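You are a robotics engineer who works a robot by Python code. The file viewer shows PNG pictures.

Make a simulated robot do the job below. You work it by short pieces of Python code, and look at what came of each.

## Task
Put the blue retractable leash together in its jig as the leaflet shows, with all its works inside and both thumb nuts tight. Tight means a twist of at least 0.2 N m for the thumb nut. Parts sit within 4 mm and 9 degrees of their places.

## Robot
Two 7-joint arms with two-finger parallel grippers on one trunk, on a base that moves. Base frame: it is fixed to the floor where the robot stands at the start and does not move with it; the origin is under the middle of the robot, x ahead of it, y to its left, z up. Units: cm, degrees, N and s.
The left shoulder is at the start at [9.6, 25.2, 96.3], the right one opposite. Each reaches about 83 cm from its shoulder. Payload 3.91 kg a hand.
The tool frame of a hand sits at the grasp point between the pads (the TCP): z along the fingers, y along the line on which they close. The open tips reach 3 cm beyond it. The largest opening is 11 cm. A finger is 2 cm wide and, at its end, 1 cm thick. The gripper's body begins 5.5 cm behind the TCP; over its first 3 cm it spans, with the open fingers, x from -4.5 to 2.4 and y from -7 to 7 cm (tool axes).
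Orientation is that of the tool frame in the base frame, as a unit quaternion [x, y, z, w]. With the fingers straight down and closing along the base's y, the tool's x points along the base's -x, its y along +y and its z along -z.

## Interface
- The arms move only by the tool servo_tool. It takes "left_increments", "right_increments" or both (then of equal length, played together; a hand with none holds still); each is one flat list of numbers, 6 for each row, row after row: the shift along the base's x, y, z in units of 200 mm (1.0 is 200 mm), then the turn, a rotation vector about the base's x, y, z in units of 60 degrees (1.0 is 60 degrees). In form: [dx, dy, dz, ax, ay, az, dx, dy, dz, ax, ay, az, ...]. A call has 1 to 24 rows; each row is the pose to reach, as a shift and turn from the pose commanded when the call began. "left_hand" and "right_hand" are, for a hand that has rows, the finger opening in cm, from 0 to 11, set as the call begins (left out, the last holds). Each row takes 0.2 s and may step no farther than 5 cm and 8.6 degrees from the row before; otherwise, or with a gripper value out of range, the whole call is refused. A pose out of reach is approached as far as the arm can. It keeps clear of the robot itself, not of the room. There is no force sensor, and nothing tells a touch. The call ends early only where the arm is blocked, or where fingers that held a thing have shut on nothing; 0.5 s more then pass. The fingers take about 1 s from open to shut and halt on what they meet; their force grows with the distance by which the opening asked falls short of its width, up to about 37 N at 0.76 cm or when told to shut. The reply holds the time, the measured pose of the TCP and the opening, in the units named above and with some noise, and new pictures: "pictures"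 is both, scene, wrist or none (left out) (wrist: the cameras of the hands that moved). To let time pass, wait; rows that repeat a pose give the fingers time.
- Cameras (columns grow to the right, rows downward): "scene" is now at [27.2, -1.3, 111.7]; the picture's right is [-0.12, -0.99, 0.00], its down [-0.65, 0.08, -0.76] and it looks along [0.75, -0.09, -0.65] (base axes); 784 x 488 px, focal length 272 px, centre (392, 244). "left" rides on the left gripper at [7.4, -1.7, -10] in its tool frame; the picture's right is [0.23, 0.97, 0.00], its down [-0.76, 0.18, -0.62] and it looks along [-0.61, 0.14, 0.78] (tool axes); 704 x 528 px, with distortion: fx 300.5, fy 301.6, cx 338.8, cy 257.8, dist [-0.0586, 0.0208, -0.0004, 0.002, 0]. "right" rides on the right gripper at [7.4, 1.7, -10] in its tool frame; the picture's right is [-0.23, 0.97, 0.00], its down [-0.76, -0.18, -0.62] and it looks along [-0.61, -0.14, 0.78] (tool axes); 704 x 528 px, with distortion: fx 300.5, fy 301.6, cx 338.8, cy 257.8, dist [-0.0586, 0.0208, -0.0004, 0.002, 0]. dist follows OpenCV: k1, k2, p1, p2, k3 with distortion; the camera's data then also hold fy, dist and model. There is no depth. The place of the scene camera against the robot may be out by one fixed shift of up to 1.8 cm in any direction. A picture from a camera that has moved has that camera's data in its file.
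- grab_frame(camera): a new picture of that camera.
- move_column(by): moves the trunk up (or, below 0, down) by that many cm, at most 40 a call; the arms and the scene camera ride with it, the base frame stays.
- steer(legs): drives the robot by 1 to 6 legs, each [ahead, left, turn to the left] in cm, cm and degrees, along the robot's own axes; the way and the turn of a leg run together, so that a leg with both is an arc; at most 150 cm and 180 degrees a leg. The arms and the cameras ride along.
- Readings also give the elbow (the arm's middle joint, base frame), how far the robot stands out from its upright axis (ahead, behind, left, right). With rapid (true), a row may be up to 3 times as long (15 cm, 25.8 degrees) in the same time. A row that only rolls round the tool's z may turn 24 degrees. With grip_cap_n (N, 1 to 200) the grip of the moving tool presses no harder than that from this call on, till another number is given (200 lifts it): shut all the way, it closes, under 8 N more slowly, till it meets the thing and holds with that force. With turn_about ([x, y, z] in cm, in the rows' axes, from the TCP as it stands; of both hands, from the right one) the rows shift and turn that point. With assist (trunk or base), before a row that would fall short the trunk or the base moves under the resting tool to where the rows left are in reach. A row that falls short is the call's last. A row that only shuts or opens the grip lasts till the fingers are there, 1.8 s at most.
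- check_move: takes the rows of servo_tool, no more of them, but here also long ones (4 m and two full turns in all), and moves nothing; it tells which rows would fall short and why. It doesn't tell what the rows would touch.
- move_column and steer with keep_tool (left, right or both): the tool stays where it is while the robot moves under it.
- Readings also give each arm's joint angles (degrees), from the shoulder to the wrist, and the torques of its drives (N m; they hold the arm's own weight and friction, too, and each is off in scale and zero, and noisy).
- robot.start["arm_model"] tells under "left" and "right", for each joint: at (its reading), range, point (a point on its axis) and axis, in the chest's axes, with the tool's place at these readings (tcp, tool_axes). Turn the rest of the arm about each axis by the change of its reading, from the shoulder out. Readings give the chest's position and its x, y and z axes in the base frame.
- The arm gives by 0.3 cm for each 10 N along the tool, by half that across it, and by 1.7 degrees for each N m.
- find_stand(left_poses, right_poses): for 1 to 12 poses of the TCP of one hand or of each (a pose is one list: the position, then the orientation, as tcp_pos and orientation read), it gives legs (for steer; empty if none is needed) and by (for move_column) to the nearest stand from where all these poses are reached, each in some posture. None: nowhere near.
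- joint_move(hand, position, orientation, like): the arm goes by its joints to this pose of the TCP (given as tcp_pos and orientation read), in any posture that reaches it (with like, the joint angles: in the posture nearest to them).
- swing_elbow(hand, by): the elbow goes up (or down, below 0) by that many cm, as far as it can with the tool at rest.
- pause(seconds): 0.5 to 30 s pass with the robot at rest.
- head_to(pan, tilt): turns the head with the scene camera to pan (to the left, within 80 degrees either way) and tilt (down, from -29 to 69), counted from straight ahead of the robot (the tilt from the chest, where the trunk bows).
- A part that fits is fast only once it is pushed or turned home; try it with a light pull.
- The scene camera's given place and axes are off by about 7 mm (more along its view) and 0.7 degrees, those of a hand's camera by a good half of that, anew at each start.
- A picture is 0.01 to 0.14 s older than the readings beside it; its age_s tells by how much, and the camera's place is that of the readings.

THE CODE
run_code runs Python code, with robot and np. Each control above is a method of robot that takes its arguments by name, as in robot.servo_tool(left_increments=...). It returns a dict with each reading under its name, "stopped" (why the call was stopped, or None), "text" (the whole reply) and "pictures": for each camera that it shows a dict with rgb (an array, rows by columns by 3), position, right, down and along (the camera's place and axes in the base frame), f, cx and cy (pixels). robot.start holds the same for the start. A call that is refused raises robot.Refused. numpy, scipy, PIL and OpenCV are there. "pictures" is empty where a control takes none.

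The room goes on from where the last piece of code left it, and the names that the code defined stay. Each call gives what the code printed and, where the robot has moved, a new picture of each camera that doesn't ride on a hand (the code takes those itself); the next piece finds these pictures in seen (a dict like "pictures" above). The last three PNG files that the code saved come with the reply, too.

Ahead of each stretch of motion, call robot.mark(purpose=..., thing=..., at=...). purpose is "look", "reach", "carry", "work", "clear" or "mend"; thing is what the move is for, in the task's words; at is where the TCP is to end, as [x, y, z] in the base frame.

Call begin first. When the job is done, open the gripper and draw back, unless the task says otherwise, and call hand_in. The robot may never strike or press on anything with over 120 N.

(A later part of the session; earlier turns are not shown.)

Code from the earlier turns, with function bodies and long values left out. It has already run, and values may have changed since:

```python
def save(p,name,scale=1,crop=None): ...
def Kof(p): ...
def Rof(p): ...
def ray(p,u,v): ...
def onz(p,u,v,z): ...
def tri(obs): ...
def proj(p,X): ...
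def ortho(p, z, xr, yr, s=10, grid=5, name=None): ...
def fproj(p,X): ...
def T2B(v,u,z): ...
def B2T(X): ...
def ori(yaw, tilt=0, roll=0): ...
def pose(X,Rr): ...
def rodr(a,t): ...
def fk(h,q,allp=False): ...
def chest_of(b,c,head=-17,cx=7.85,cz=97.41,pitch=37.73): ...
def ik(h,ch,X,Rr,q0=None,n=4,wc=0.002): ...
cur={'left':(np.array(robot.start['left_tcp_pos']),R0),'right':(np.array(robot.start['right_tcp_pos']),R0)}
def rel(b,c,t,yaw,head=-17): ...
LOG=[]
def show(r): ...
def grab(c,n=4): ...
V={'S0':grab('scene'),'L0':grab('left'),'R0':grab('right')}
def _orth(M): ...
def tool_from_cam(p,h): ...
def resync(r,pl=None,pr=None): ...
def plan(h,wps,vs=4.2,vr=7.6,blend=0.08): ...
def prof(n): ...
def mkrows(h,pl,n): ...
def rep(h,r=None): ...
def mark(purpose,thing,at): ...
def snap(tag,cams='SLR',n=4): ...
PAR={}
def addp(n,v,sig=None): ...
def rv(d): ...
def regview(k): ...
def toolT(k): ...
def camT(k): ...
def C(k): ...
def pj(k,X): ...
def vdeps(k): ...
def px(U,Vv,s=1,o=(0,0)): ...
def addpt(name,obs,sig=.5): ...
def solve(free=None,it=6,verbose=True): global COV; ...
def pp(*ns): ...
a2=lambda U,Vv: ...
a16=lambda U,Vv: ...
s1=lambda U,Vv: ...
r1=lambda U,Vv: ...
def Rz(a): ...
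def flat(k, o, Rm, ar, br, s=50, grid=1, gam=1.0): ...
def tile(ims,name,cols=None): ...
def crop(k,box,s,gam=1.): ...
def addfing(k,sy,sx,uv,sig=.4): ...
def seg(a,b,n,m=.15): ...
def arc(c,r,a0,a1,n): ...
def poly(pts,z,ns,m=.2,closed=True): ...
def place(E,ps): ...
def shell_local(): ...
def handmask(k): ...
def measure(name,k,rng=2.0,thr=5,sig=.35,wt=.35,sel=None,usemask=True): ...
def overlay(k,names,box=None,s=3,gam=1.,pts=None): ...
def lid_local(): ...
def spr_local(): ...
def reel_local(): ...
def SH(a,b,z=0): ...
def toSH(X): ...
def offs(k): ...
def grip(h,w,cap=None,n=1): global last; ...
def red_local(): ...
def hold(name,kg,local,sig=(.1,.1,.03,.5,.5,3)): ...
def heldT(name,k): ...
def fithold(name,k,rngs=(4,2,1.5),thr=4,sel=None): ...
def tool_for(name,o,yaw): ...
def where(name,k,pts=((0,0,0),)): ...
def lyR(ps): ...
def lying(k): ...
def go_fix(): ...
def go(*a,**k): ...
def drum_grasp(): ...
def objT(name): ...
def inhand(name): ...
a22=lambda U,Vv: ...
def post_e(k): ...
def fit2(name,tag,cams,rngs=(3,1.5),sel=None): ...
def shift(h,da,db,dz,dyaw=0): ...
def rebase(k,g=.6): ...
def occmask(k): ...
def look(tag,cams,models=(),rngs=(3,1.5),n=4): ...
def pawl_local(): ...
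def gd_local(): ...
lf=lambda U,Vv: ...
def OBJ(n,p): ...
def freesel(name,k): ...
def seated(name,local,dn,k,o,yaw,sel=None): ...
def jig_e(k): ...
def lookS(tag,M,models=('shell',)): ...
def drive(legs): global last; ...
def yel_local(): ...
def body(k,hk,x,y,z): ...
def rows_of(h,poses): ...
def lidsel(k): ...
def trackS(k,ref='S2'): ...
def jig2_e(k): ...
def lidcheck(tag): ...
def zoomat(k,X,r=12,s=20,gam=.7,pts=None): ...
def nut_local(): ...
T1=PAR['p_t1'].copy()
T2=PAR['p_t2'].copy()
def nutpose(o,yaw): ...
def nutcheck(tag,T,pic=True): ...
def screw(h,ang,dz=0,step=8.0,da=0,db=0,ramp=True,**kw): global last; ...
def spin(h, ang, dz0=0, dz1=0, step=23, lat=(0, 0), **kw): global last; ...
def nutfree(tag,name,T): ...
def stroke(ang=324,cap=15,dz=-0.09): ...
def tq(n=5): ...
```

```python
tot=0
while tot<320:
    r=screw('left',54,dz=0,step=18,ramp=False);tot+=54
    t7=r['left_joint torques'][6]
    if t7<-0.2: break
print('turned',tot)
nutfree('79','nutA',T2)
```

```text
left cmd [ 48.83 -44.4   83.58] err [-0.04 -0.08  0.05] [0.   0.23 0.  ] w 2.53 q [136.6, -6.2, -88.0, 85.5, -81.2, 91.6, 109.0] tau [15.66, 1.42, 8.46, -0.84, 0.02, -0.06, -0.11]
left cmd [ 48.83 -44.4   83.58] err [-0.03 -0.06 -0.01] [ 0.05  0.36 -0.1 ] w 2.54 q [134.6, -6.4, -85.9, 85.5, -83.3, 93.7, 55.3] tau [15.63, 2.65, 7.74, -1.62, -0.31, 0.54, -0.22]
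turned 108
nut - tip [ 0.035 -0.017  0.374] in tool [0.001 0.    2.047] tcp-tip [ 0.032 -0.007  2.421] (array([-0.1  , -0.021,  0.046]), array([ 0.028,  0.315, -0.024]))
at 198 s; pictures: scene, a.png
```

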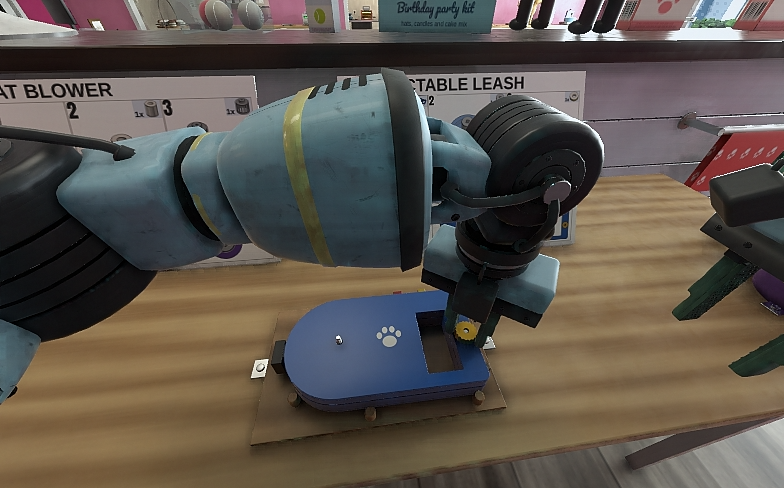

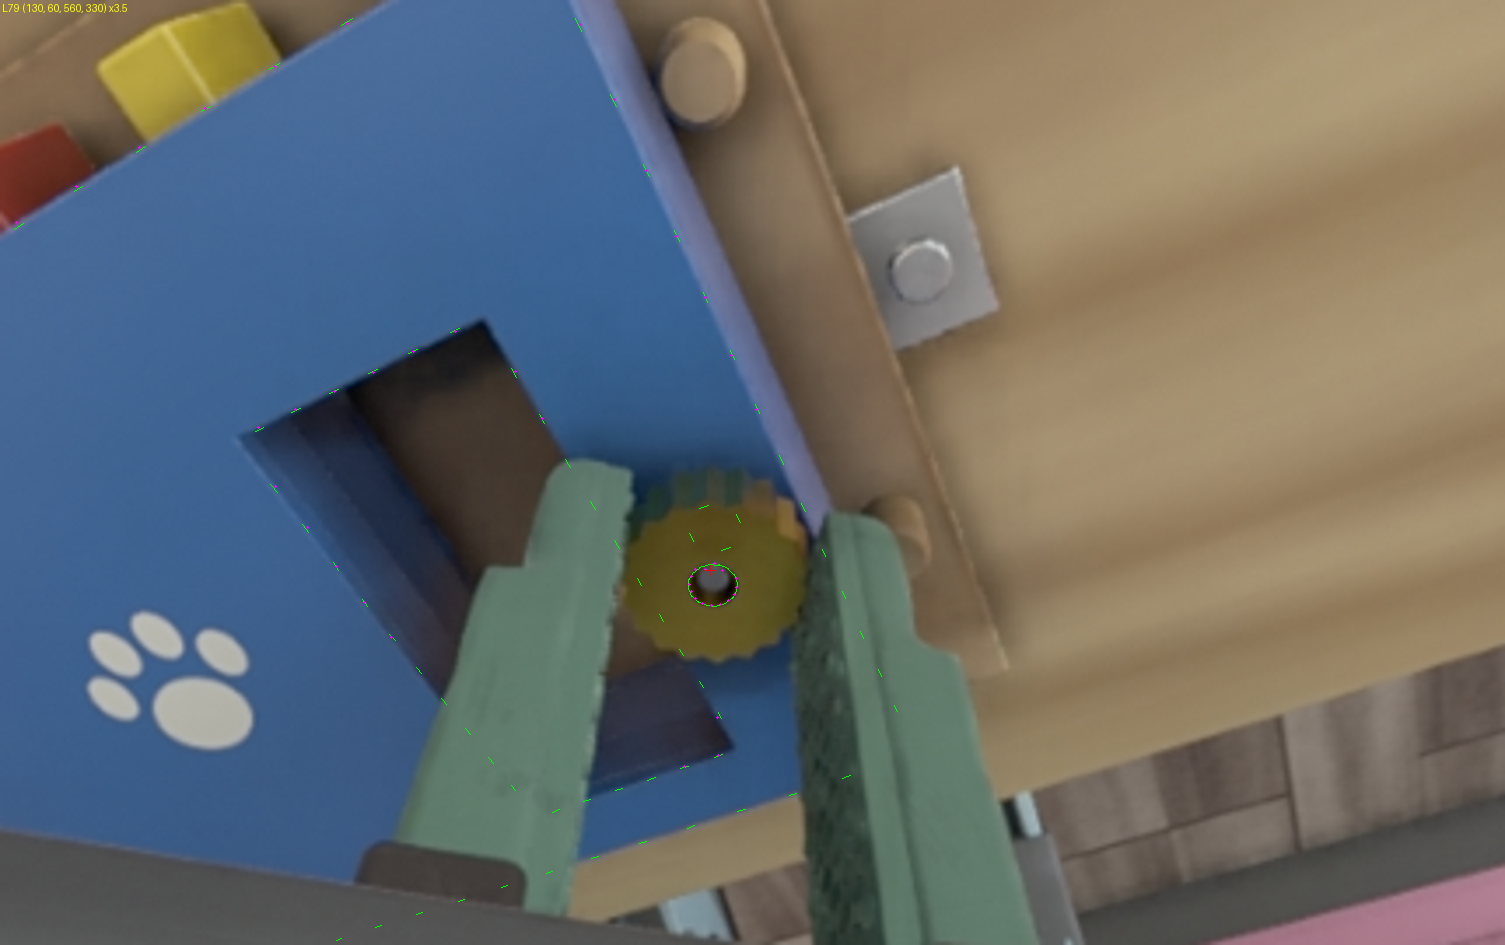

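```python
while tot<320:
    r=screw('left',27,dz=0,step=14,ramp=False);tot+=27
    t7=r['left_joint torques'][6]
    if t7<-0.3: break
print('turned',tot)
nutfree('80','nutA',T2)
```

```text
left cmd [ 48.83 -44.4   83.58] err [-0.06 -0.01 -0.01] [-0.19  0.31  0.24] w 2.53 q [133.8, -6.3, -85.1, 85.9, -84.3, 94.5, 29.0] tau [15.78, 2.75, 8.28, -1.39, -0.41, 0.49, -0.2]
left cmd [ 48.83 -44.4   83.58] err [-0.02  0.17  0.03] [0.09 0.07 0.34] w 2.5 q [133.7, -6.4, -84.9, 85.7, -84.4, 94.9, 1.9] tau [15.56, 0.22, 8.62, -1.07, -0.09, -0.23, -0.23]
left cmd [ 48.83 -44.4   83.58] err [-0.02  0.15  0.03] [0.06 0.15 0.28] w 2.47 q [133.0, -6.4, -84.1, 85.7, -85.2, 95.7, -25.1] tau [15.53, 0.46, 8.54, -0.5, 0.0, -0.08, -0.27]
left cmd [ 48.83 -44.4   83.58] err [ 0.07  0.04 -0.01] [ 0.02 -0.11 -0.05] w 2.48 q [132.4, -6.5, -83.5, 85.7, -86.0, 96.3, -52.4] tau [15.65, 0.32, 8.13, -0.22, 0.21, 0.08, 0.02]
left cmd [ 48.83 -44.4   83.58] err [-0.04 -0.09 -0.02] [-0.14 -0.33 -0.18] w 2.49 q [131.9, -6.6, -83.0, 85.8, -86.7, 96.8, -79.2] tau [15.91, 0.87, 7.72, -0.24, 0.17, 0.5, -0.07]
left cmd [ 48.83 -44.4   83.58] err [-0.08 -0.06  0.01] [-0.14 -0.07 -0.25] w 2.52 q [131.4, -6.7, -82.4, 85.8, -87.1, 97.3, -106.3] tau [15.34, 1.38, 7.72, 0.09, 0.13, 0.53, -0.13]
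left cmd [ 48.83 -44.4   83.58] err [-0.09 -0.06 -0.  ] [-0.14  0.22  0.23] w 2.52 q [130.9, -6.8, -81.9, 85.6, -87.4, 97.8, -133.0] tau [15.5, 2.07, 7.93, -1.14, -0.29, 0.57, -0.13]
left cmd [ 48.83 -44.4   83.58] err [-0.1  -0.02 -0.01] [-0.08  0.08  0.08] w 2.52 q [130.6, -6.7, -81.6, 85.8, -87.8, 98.1, -160.0] tau [15.76, 2.21, 8.04, -0.73, -0.61, 0.44, -0.17]
turned 324
nut - tip [ 0.028 -0.05   0.226] in tool [0.001 0.013 2.132] tcp-tip [ 0.025 -0.057  2.359] (array([-0.146,  0.   , -0.016]), array([-0.151,  0.188,  0.198]))
at 204 s; pictures: scene, a.png
```

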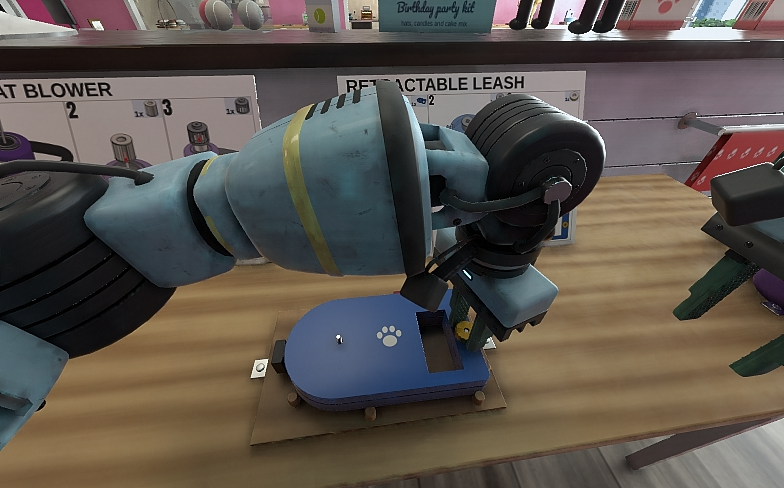

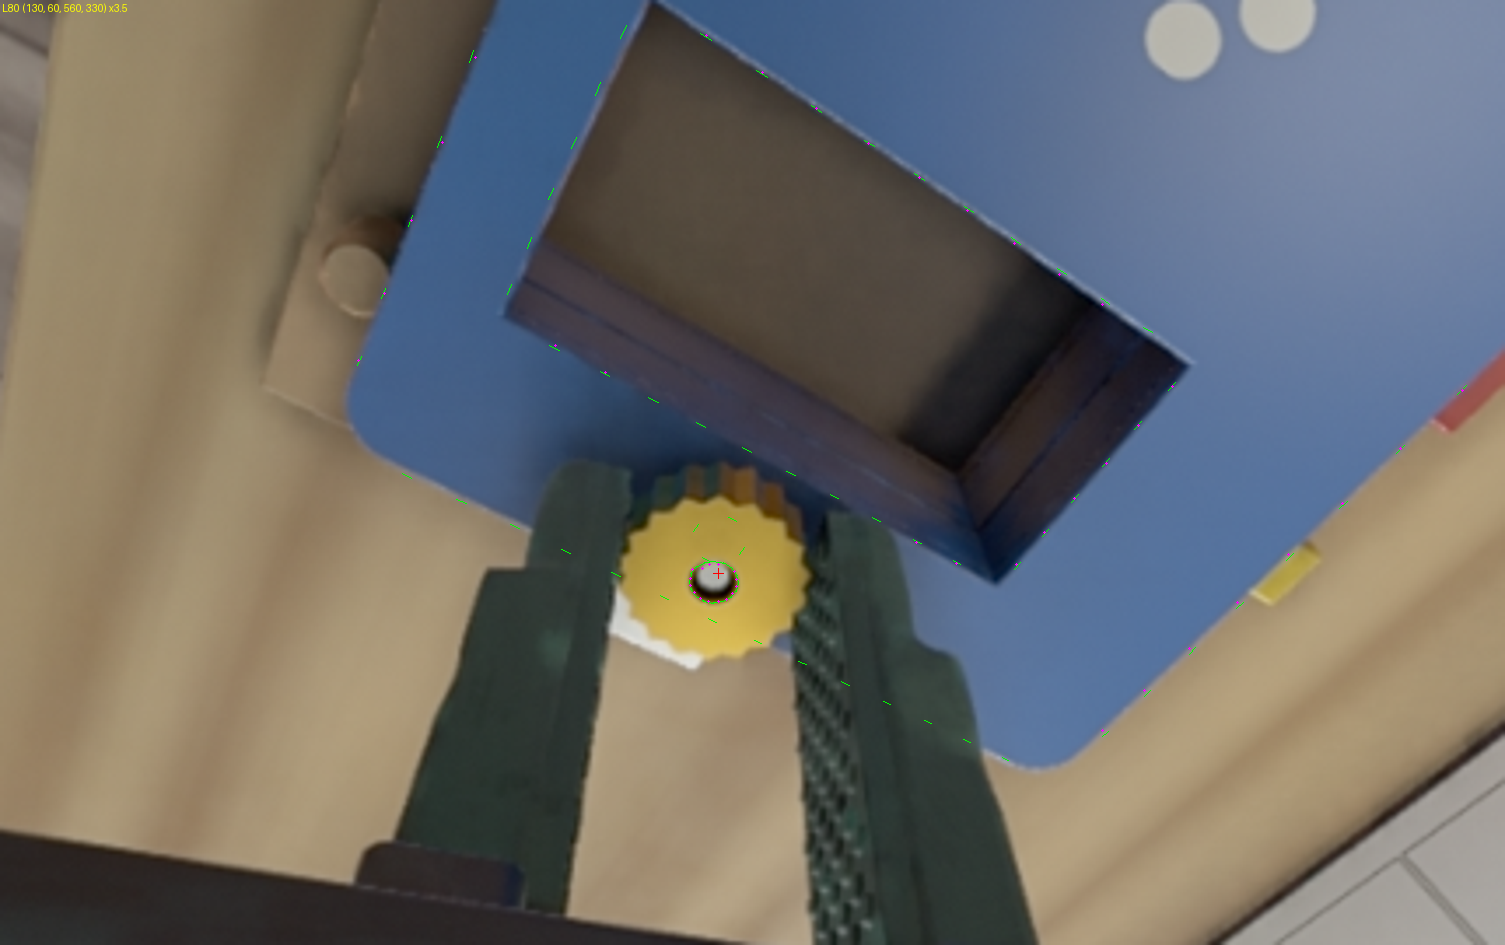

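```python
print(V['L80'].keys())
from scipy.ndimage import map_coordinates
def phase(k,o,rr=(1.17,1.22,1.27)):
    im=V[k]['rgb'].astype(float);ch=im[...,0]-im[...,2]
    th=np.radians(np.arange(0,360,1.));out=[]
    s=0
    for r_ in rr:
        P=o+np.c_[r_*np.cos(th),r_*np.sin(th),0*th]
        uv=np.array(pj(k,P)).reshape(-1,2)
        s=s+map_coordinates(ch,[uv[:,1],uv[:,0]],order=1)
    F=np.fft.rfft(s-s.mean());n=12+np.argmax(abs(F[12:30]))
    return n,round(float(abs(F[n]))),round(float((-np.degrees(np.angle(F[18]))/18)%20),1)
try:
    for k,z in zip(['L74','L75','L76','L77','L78','L79','L80'],[.667,.539,.447,.363,.258,.33,.226]):
        print(k,phase(k,T2+[0,0,z]))
except Exception as e: print(repr(e))
```

```text
dict_keys(['position', 'right', 'down', 'along', 'f', 'cx', 'cy', 'fy', 'dist', 'model', 'age_s', 'rgb', 'rgbf', 'cam', 'read', 'cmd', 'T0', 'w', 'mask'])
L74 (np.int64(18), 4794, 9.2)
L75 (np.int64(18), 6566, 4.6)
L76 (np.int64(18), 6557, 1.9)
L77 (np.int64(18), 6687, 17.6)
L78 (np.int64(18), 6661, 13.2)
L79 (np.int64(18), 1346, 1.3)
L80 (np.int64(18), 4897, 17.8)
at 204 s; pictures: none, as the robot has not moved
```

```python
mark('work','thumb nut',cur['left'][0])
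grip('left',3.8)
spin('left',-80)
grip('left',0,cap=200)
tot=0
while tot<80:
    r=screw('left',20,dz=0,step=10,ramp=False);tot+=20
    t7=r['left_joint torques'][6]
    tag='81_%d'%tot;nutfree(tag,'nutA',T2);print(tot,'phase',phase('L'+tag,PAR['nutA'][:3]))
    if t7<-0.38: break
print('turned',tot)
```

```text
left cmd [ 48.83 -44.4   83.58] err [0.03 0.01 0.06] [-0.08  0.08  0.  ] w 3.82 q [130.5, -6.6, -81.6, 85.8, -87.9, 98.1, -160.3] tau [16.1, -0.11, 8.36, -0.35, -0.03, -0.01, 0.01]
left cmd [ 48.83 -44.4   83.58] err [ 0.03 -0.03  0.02] [ 0.34 -0.03  0.36] w 3.82 q [131.6, -6.7, -83.7, 85.3, -86.4, 96.5, -80.3] tau [16.19, 1.06, 8.33, -0.54, 0.02, -0.02, -0.03]
left cmd [ 48.83 -44.4   83.58] err [-0.1  -0.05 -0.06] [ 0.22 -0.13  0.36] w 2.44 q [131.6, -6.7, -83.7, 85.3, -86.4, 96.4, -80.3] tau [15.51, 1.33, 8.13, -0.57, -0.02, 0.36, -0.04]
left cmd [ 48.83 -44.4   83.58] err [-0.13 -0.06 -0.06] [-0.22  0.06  1.04] w 2.45 q [131.2, -6.5, -83.2, 85.7, -87.0, 96.4, -99.3] tau [16.2, 0.45, 7.62, -0.21, 0.18, 0.71, -0.51]
nut - tip [0.031 0.    0.115] in tool [0.031 0.032 2.248] tcp-tip [0.06  0.022 2.364] (array([-0.08 , -0.056, -0.011]), array([-0.212,  0.019,  1.209]))
20 phase (np.int64(18), 6810, 10.2)
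turned 20
at 208 s; pictures: scene, a.png
```

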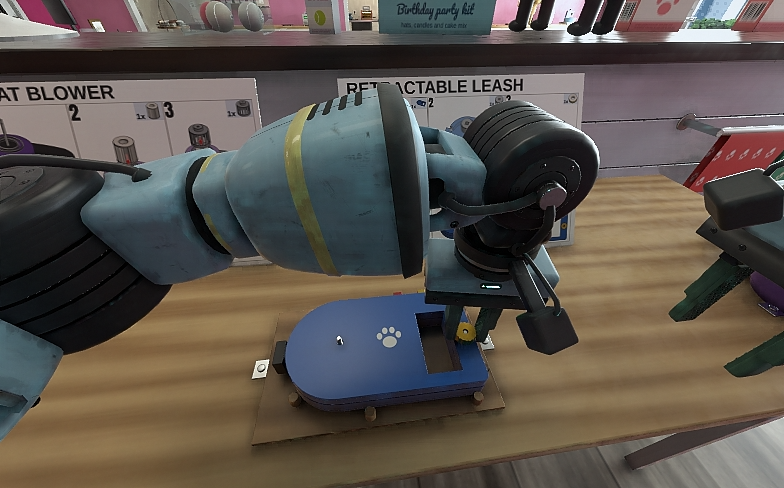

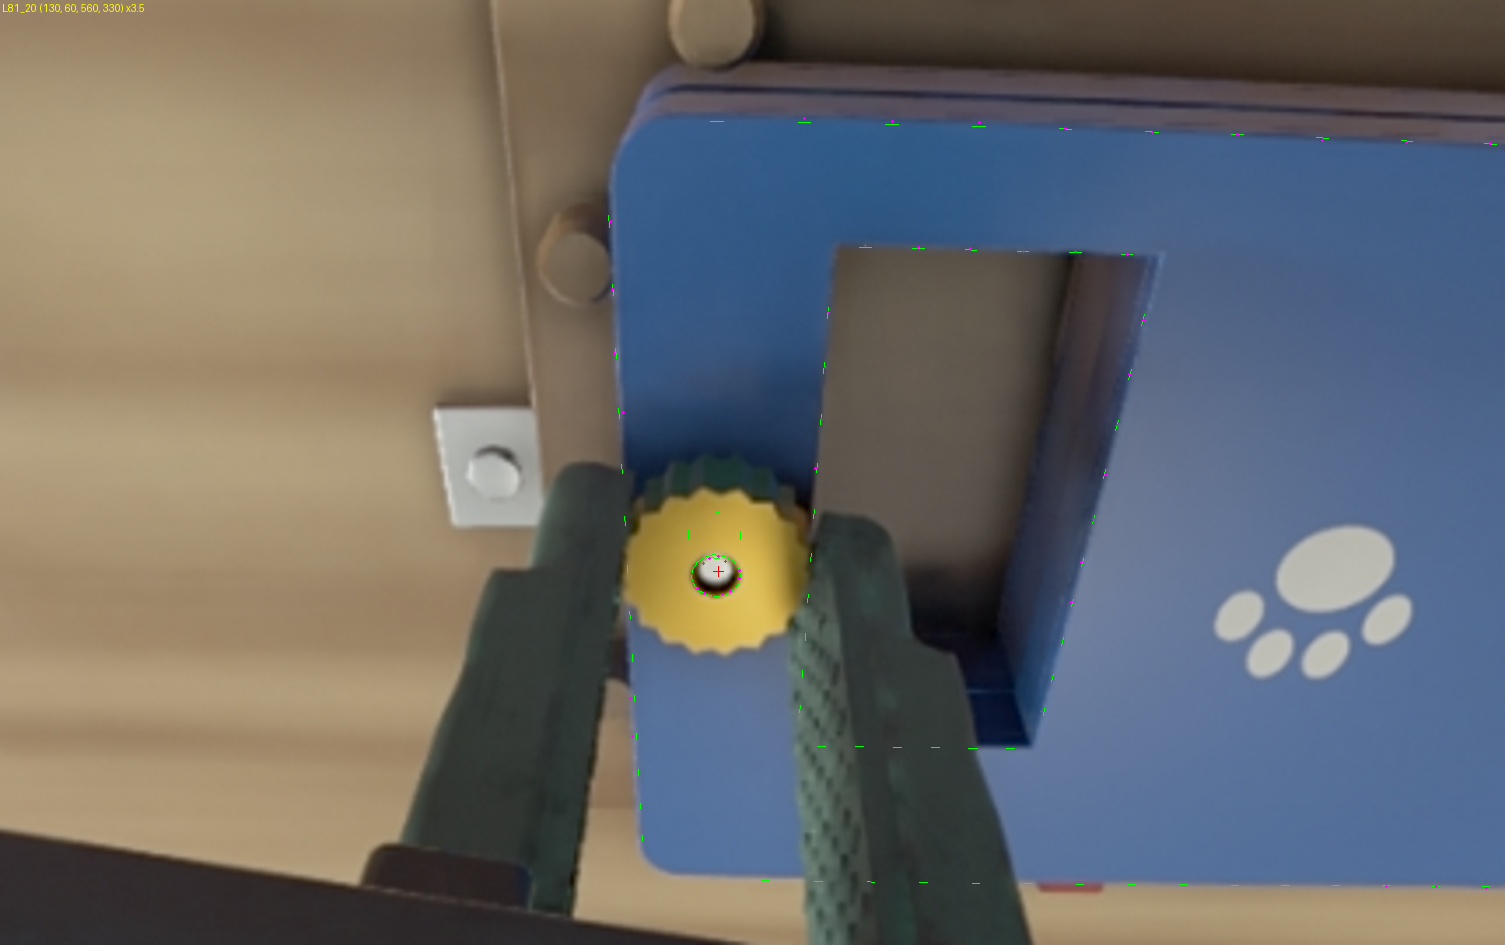

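```python
N2=np.array([82.5,47.7,77.3])
ims=[]
for k in V:
    try:
        uv=pj(k,N2)[0];o,Rm=camT(k);z=((N2-o)@Rm)[2]
        H,W=V[k]['rgb'].shape[:2]
        if z>5 and 5<uv[0]<W-5 and 5<uv[1]<H-5 and z/np.linalg.norm(N2-o)>.5: print(k,uv.round(),round(z,1));ims.append(k)
    except Exception as e: pass
```

```text
S0 [134. 212.] 58.6
L0 [429. 292.] 60.8
L2 [527. 357.] 35.6
L3 [557. 422.] 29.5
L4 [557. 422.] 29.5
L5 [626. 376.] 38.9
L6 [627. 376.] 38.8
L7 [248. 251.] 50.1
L8 [239. 277.] 46.7
L9 [239. 277.] 46.8
L10 [242. 265.] 47.2
L17 [392. 372.] 30.4
L18 [396. 405.] 27.9
L19 [396. 405.] 27.9
L20 [391. 371.] 30.5
L21 [660. 476.] 53.9
L22 [666. 484.] 53.0
L23 [677. 499.] 51.4
L24 [677. 499.] 51.4
S45 [ 12. 362.] 33.8
L66 [166. 409.] 33.1
L67 [ 97. 424.] 28.2
L68 [ 95. 424.] 28.2
L72 [579. 509.] 67.6
at 208 s; pictures: none, as the robot has not moved
```

```python
ks=['L2','L4','L6','L8','L17','L19','L66','L68']
tile([zoomat(k,N2,45,4.4,.7) for k in ks],'a.png',4)
overlay('L19',[],(200,220,620,528),3.5,.7,pts=[N2]).save('b.png')
```

```text
at 208 s; pictures: a.png, b.png
```

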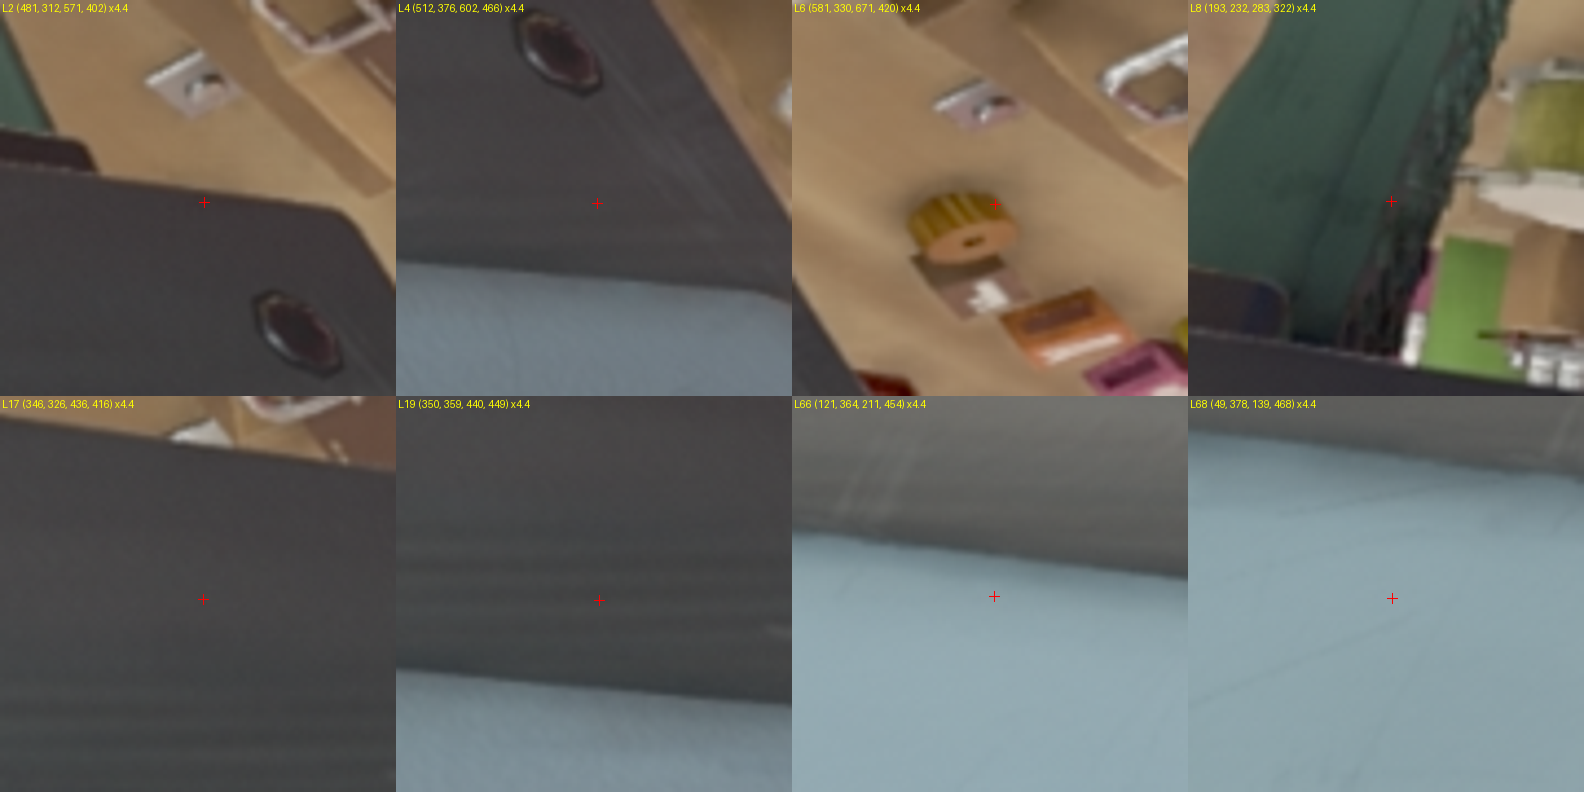

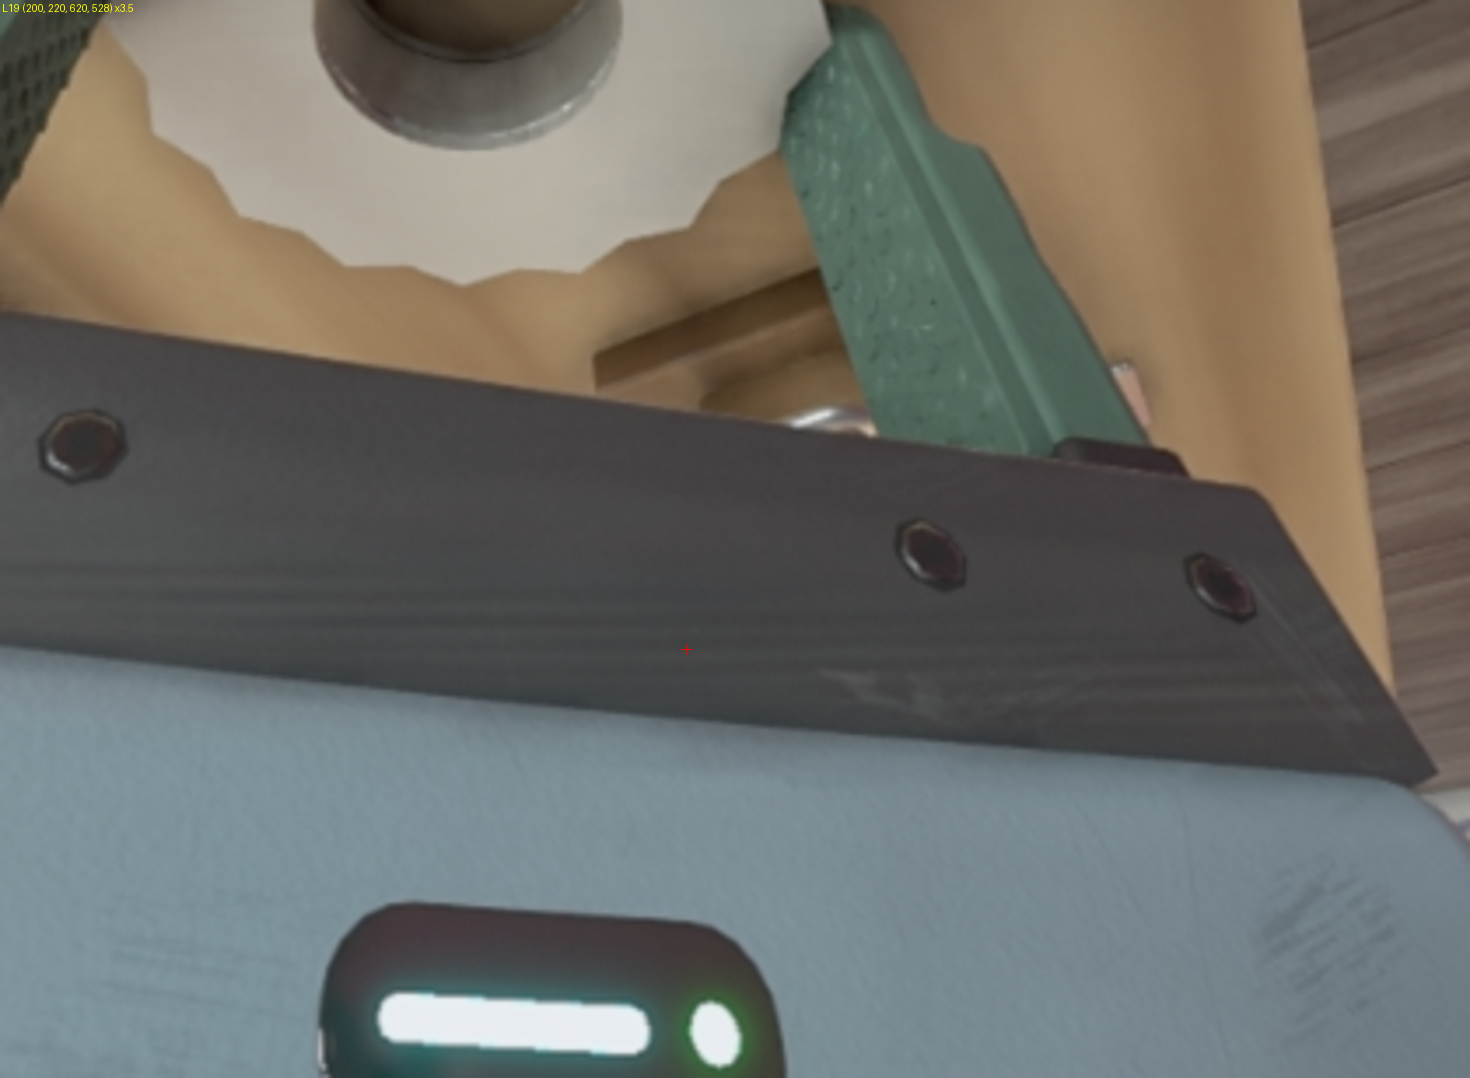

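```python
uv6=(581+(972-792)/4.4,330+242/4.4)
N2=onz(C('L6'),*uv6,77.27);print(N2,B2T(N2))
tile([zoomat(k,N2,r,400/r,.7) for k,r in [('L0',40),('S0',40),('L6',80),('L5',20)]],'a.png',2)
RT=Rz(-17-90)
tile([flat(k,[*N2[:2],77.27],RT,(-14,14),(-14,14),25,2,.7) for k in ['L0','L6','S0','S45']],'b.png',2)
def pose(X,yaw): return [float(a) for a in [*X,*ori(yaw).as_quat()]]
print(robot.find_stand(left_poses=[pose(N2+[0,0,2],0),pose(N2+[0,0,12],0),pose(T1+[0,0,2.5],0),pose(T1+[0,0,8],0)])['text'])
print(robot.start['arm_model']['left'])
```

```text
[84.6   49.216 77.27 ] [66.514 71.8   77.27 ]
legs: [[15.0, 22.5, 0.0], [0.0, 0.0, -15.0]]
by: 0.0
{'at': [167.68, 33.33, -92.76, 77.35, -59.86, 115.16, -129.9], 'range': [[-66.0, 170.0], [-23.0, 147.0], [-147.0, 147.0], [2.0, 144.0], [-164.0, 164.0], [-115.0, 115.0], [-172.0, 172.0]], 'point': [[2.0, 18.2, 0.0], [2.0, 25.2, 0.0], [3.78, 30.69, 8.15], [8.43, 40.98, 28.74], [10.8, 36.32, 37.59], [14.97, 21.82, 52.04], [18.33, 21.82, 47.69]], 'axis': [[0.0, -1.0, 0.0], [-0.977, 0.0, 0.2134], [-0.1783, -0.5494, -0.8163], [0.9702, 0.0403, -0.2391], [-0.1993, 0.694, -0.6918], [0.6065, 0.6419, 0.4692], [-0.6119, 0.0001, 0.7909]], 'slides': [False, False, False, False, False, False, False], 'tcp': [26.59, 21.82, 37.01], 'tool_axes': [[-0.7909, -0.0007, -0.6119], [-0.0005, 1.0, -0.0005], [0.6119, -0.0001, -0.7909]]}
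at 208 s; pictures: scene, a.png, b.png
```

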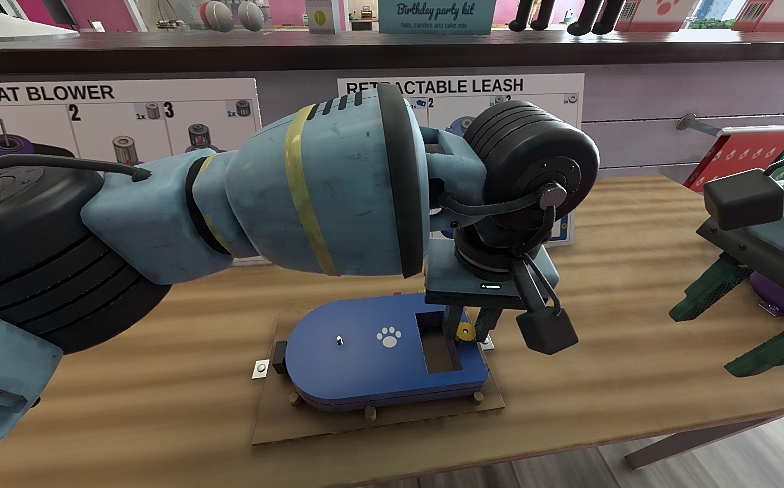

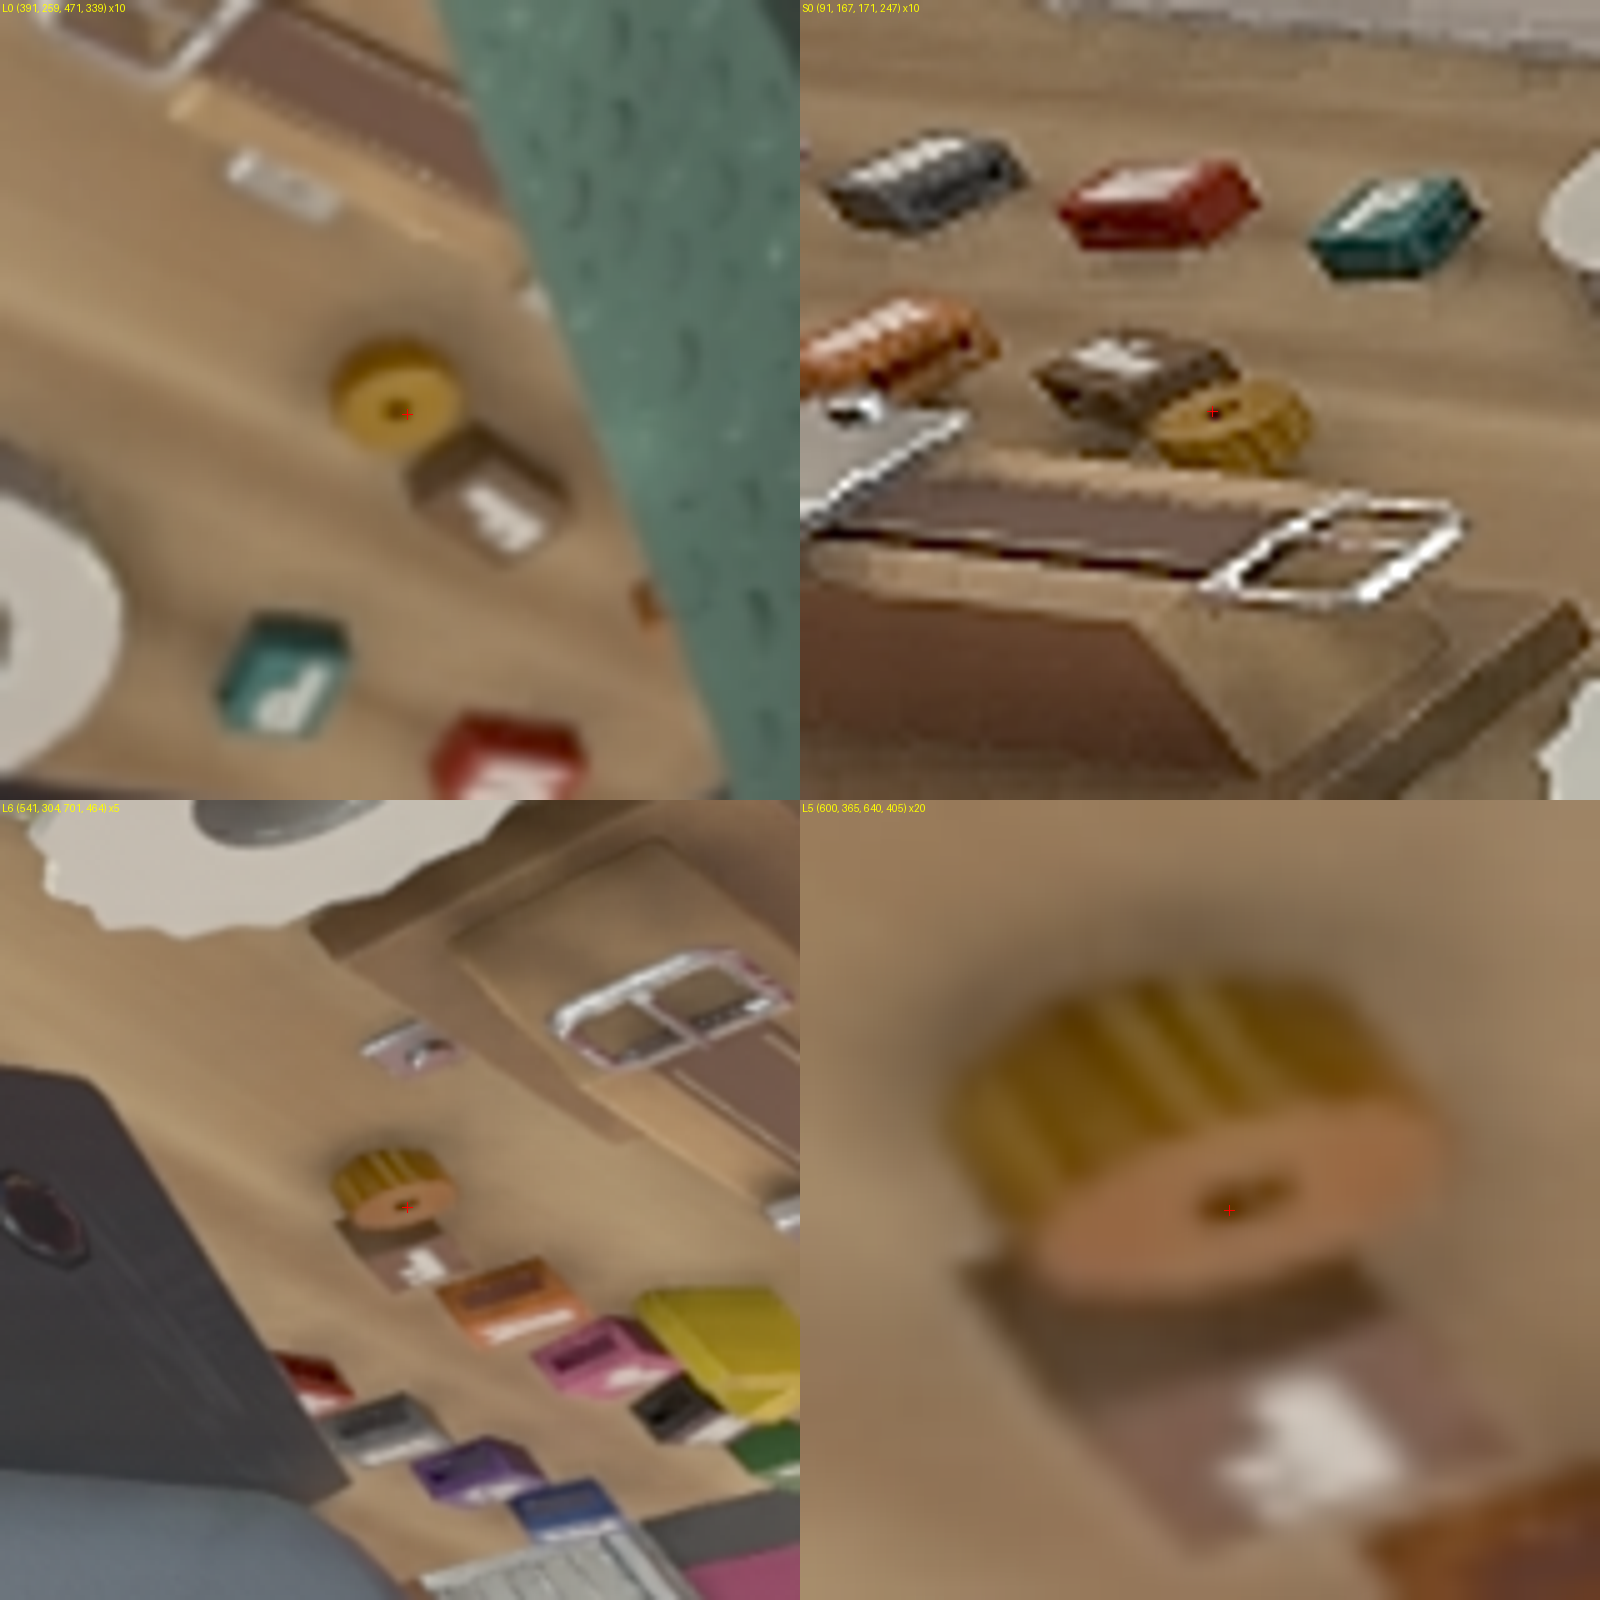

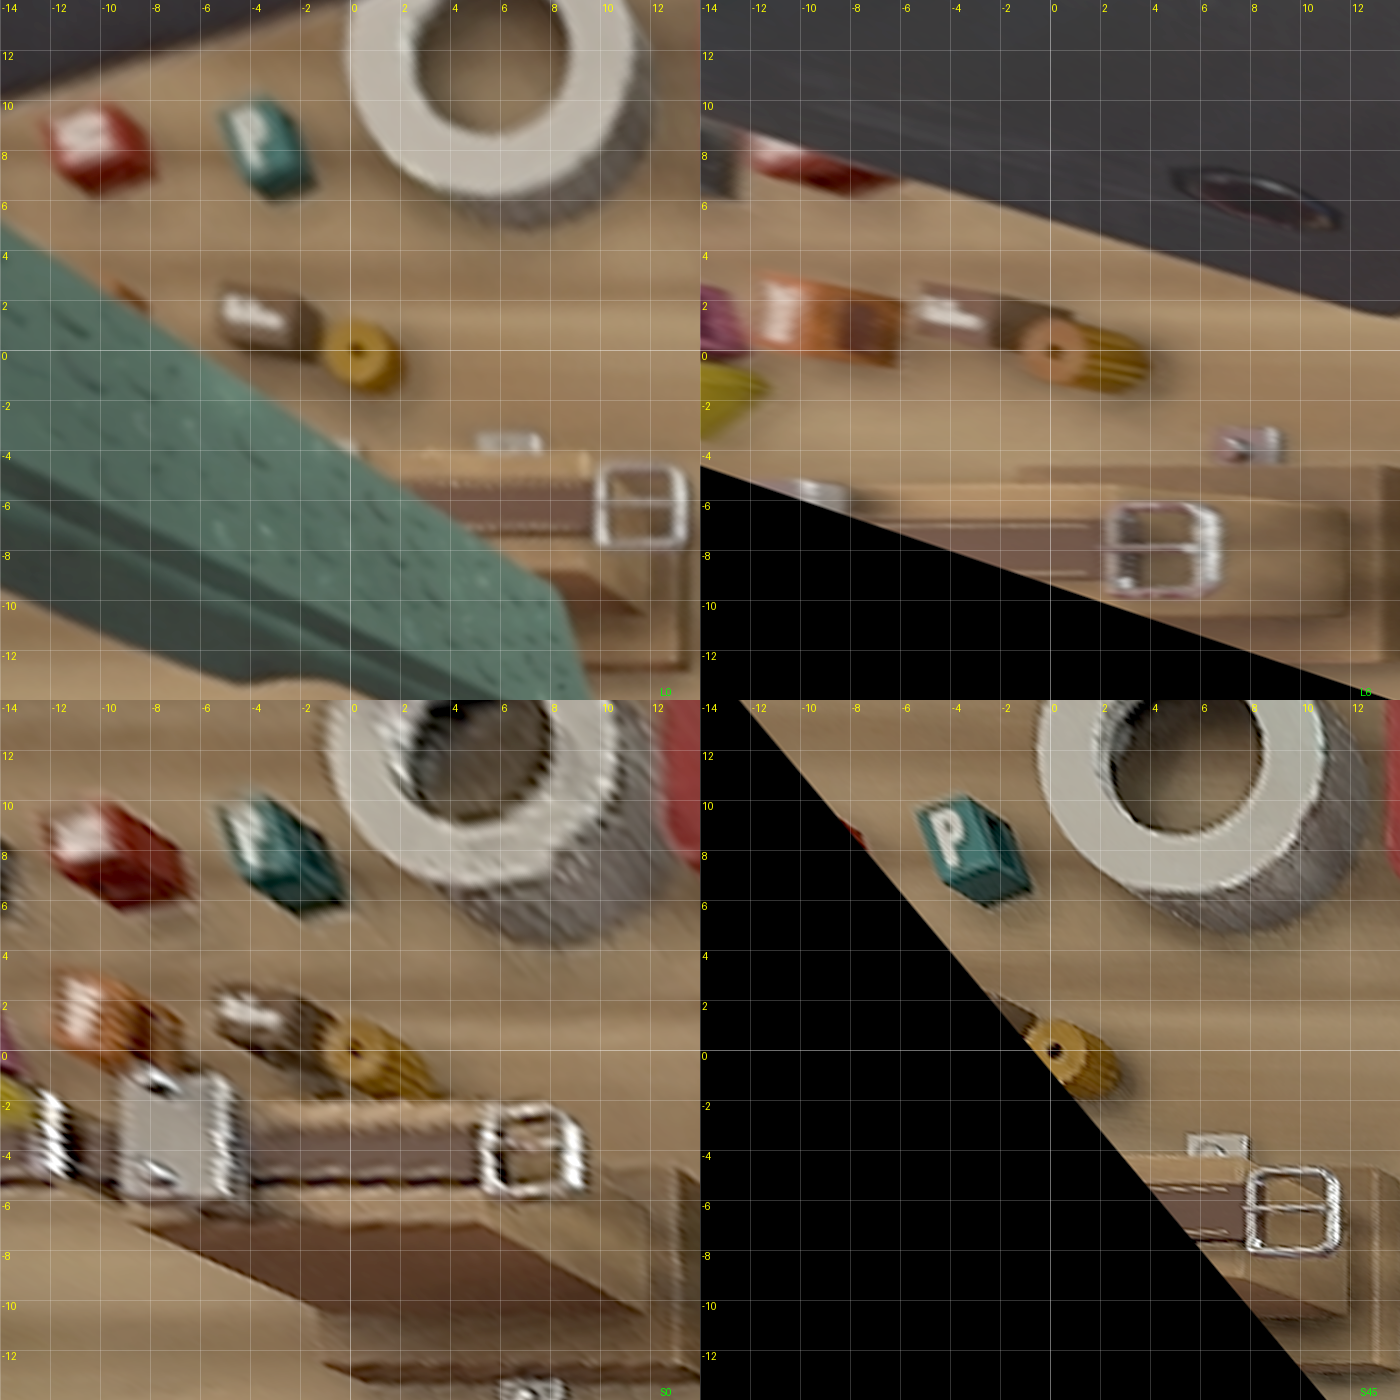

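```python
N2=T2B(66.5,71.65,77.27)
X0,R0_=cur['left']
yaw0=np.degrees(np.arctan2(*(-R0_.as_matrix()[:2,0])[::-1]));print(yaw0)
H=T2B(66.0,71.65-18.5,89.0)
path=[(X0+[0,0,3],R0_),(T2B(59,-20,90),ori(yaw0+8)),(T2B(62,20,91),ori(15)),(H,ori(53))]
go(left=path,check=True)
```

```text
-30.000000000000025
23 rows: every row is in reach
at 208 s; pictures: scene
```

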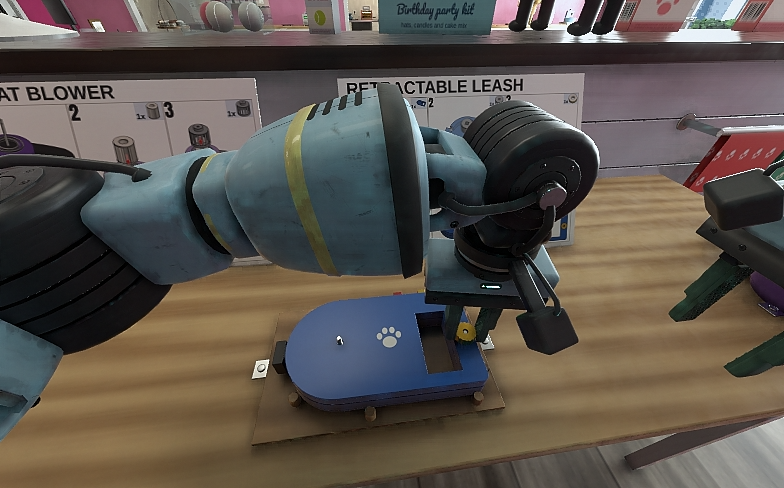

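```python
pl=plan('left',path,4.2,7.6)
for X,Rr in mkrows('left',pl,23)[:7]: print((X-X0).round(2))
overlay('S45',[],(0,0,784,488),2,.8).save('a.png')
```

```text
[0.03 0.14 1.06]
[0.26 1.19 3.14]
[1.   4.58 4.94]
[1.96 8.31 6.2 ]
[ 3.35 12.13  6.53]
[ 4.84 15.97  6.63]
[ 6.34 19.8   6.73]
at 208 s; pictures: a.png
```

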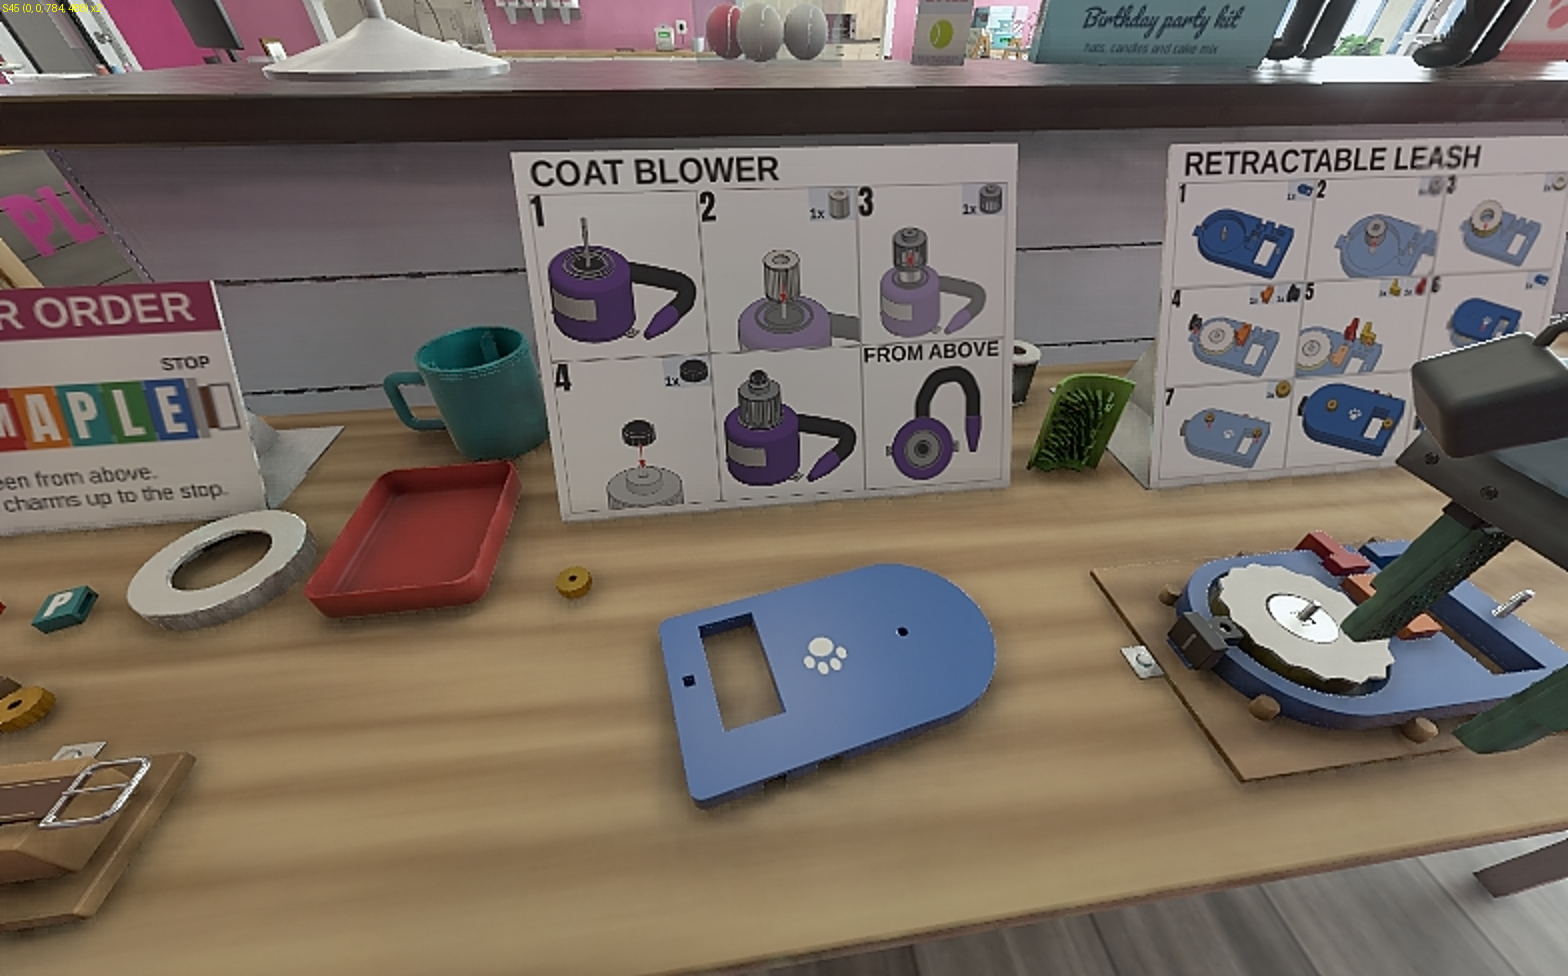

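```python
mark('clear','thumb nut',X0+[0,0,3])
grip('left',4.2)
mark('reach','second thumb nut',T2B(66.0,71.65,89))
go(left=path)
r=robot.steer(legs=[[0,18.5,0]],keep_tool='right');last=r;LOG.append(r);print(r['stopped'],r['robot x, y, heading'],B2T([*r['robot x, y, heading'][:2],0]))
resync(r,grab('left',1),grab('right',1));r['cmd']=dict(cur)
print(r['text'])
look('82','LS')
print(B2T(cur['left'][0]))
overlay('L82',[],(0,0,704,400),2.2,.7,pts=[N2]).save('a.png')
zoomat('S82',T2,30,15,.7).save('b.png')
```

```text
left cmd [ 48.83 -44.4   83.58] err [ 0.04  0.02 -0.09] [-0.  -0.   0.2] w 4.27 q [131.2, -6.4, -83.2, 85.8, -87.0, 96.6, -100.1] tau [15.62, 0.49, 8.36, -0.41, -0.04, -0.02, -0.08]
left cmd [78.66 31.53 89.  ] err [-0.2   0.06  0.05] [ 0.05  0.15 -0.02] w 4.27 q [137.7, 68.9, -79.1, 47.9, -101.3, 107.4, -132.4] tau [11.73, -2.83, 5.58, 1.51, -0.02, -0.08, 0.0]
None [16.12, -2.06, -17.0] [16.018  2.743  0.   ]
time_s: 218.0
left_tcp_pos: [83.99, 49.22, 88.94]
left_orientation: [-0.446, 0.895, 0.001, 0.0]
left_grip_width: 4.27
left_joint angles: [137.7, 69.0, -79.1, 48.0, -101.3, 107.3, -132.4]
left_joint torques: [12.05, -3.27, 5.53, 1.43, -0.01, -0.04, -0.03]
left_elbow: [54.93, 43.47, 99.39]
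right_tcp_pos: [35.96, -60.27, 91.05]
right_orientation: [0.802, 0.597, 0.0, -0.001]
right_grip_width: 4.18
right_joint angles: [134.4, 94.8, -70.5, 117.2, -77.9, 113.3, -65.5]
right_joint torques: [6.42, -2.66, 5.05, -0.95, -0.01, 0.11, 0.25]
right_elbow: [7.78, -61.03, 97.19]
trunk travel left (down, up): [-22.2, 29.2]
robot x, y, heading: [16.12, -2.06, -17.0]
stands out: [56.2, 32.3, 74.0, 65.0]
chest position: [23.56, -4.61, 97.62]
chest axes: [[0.7563, -0.2314, -0.612], [0.2922, 0.9563, -0.0005], [0.5854, -0.1785, 0.7909]]
head pan, tilt: [-7.1, 40.6]
[65.988 71.627 88.912]
at 218 s; pictures: scene, a.png, b.png
```

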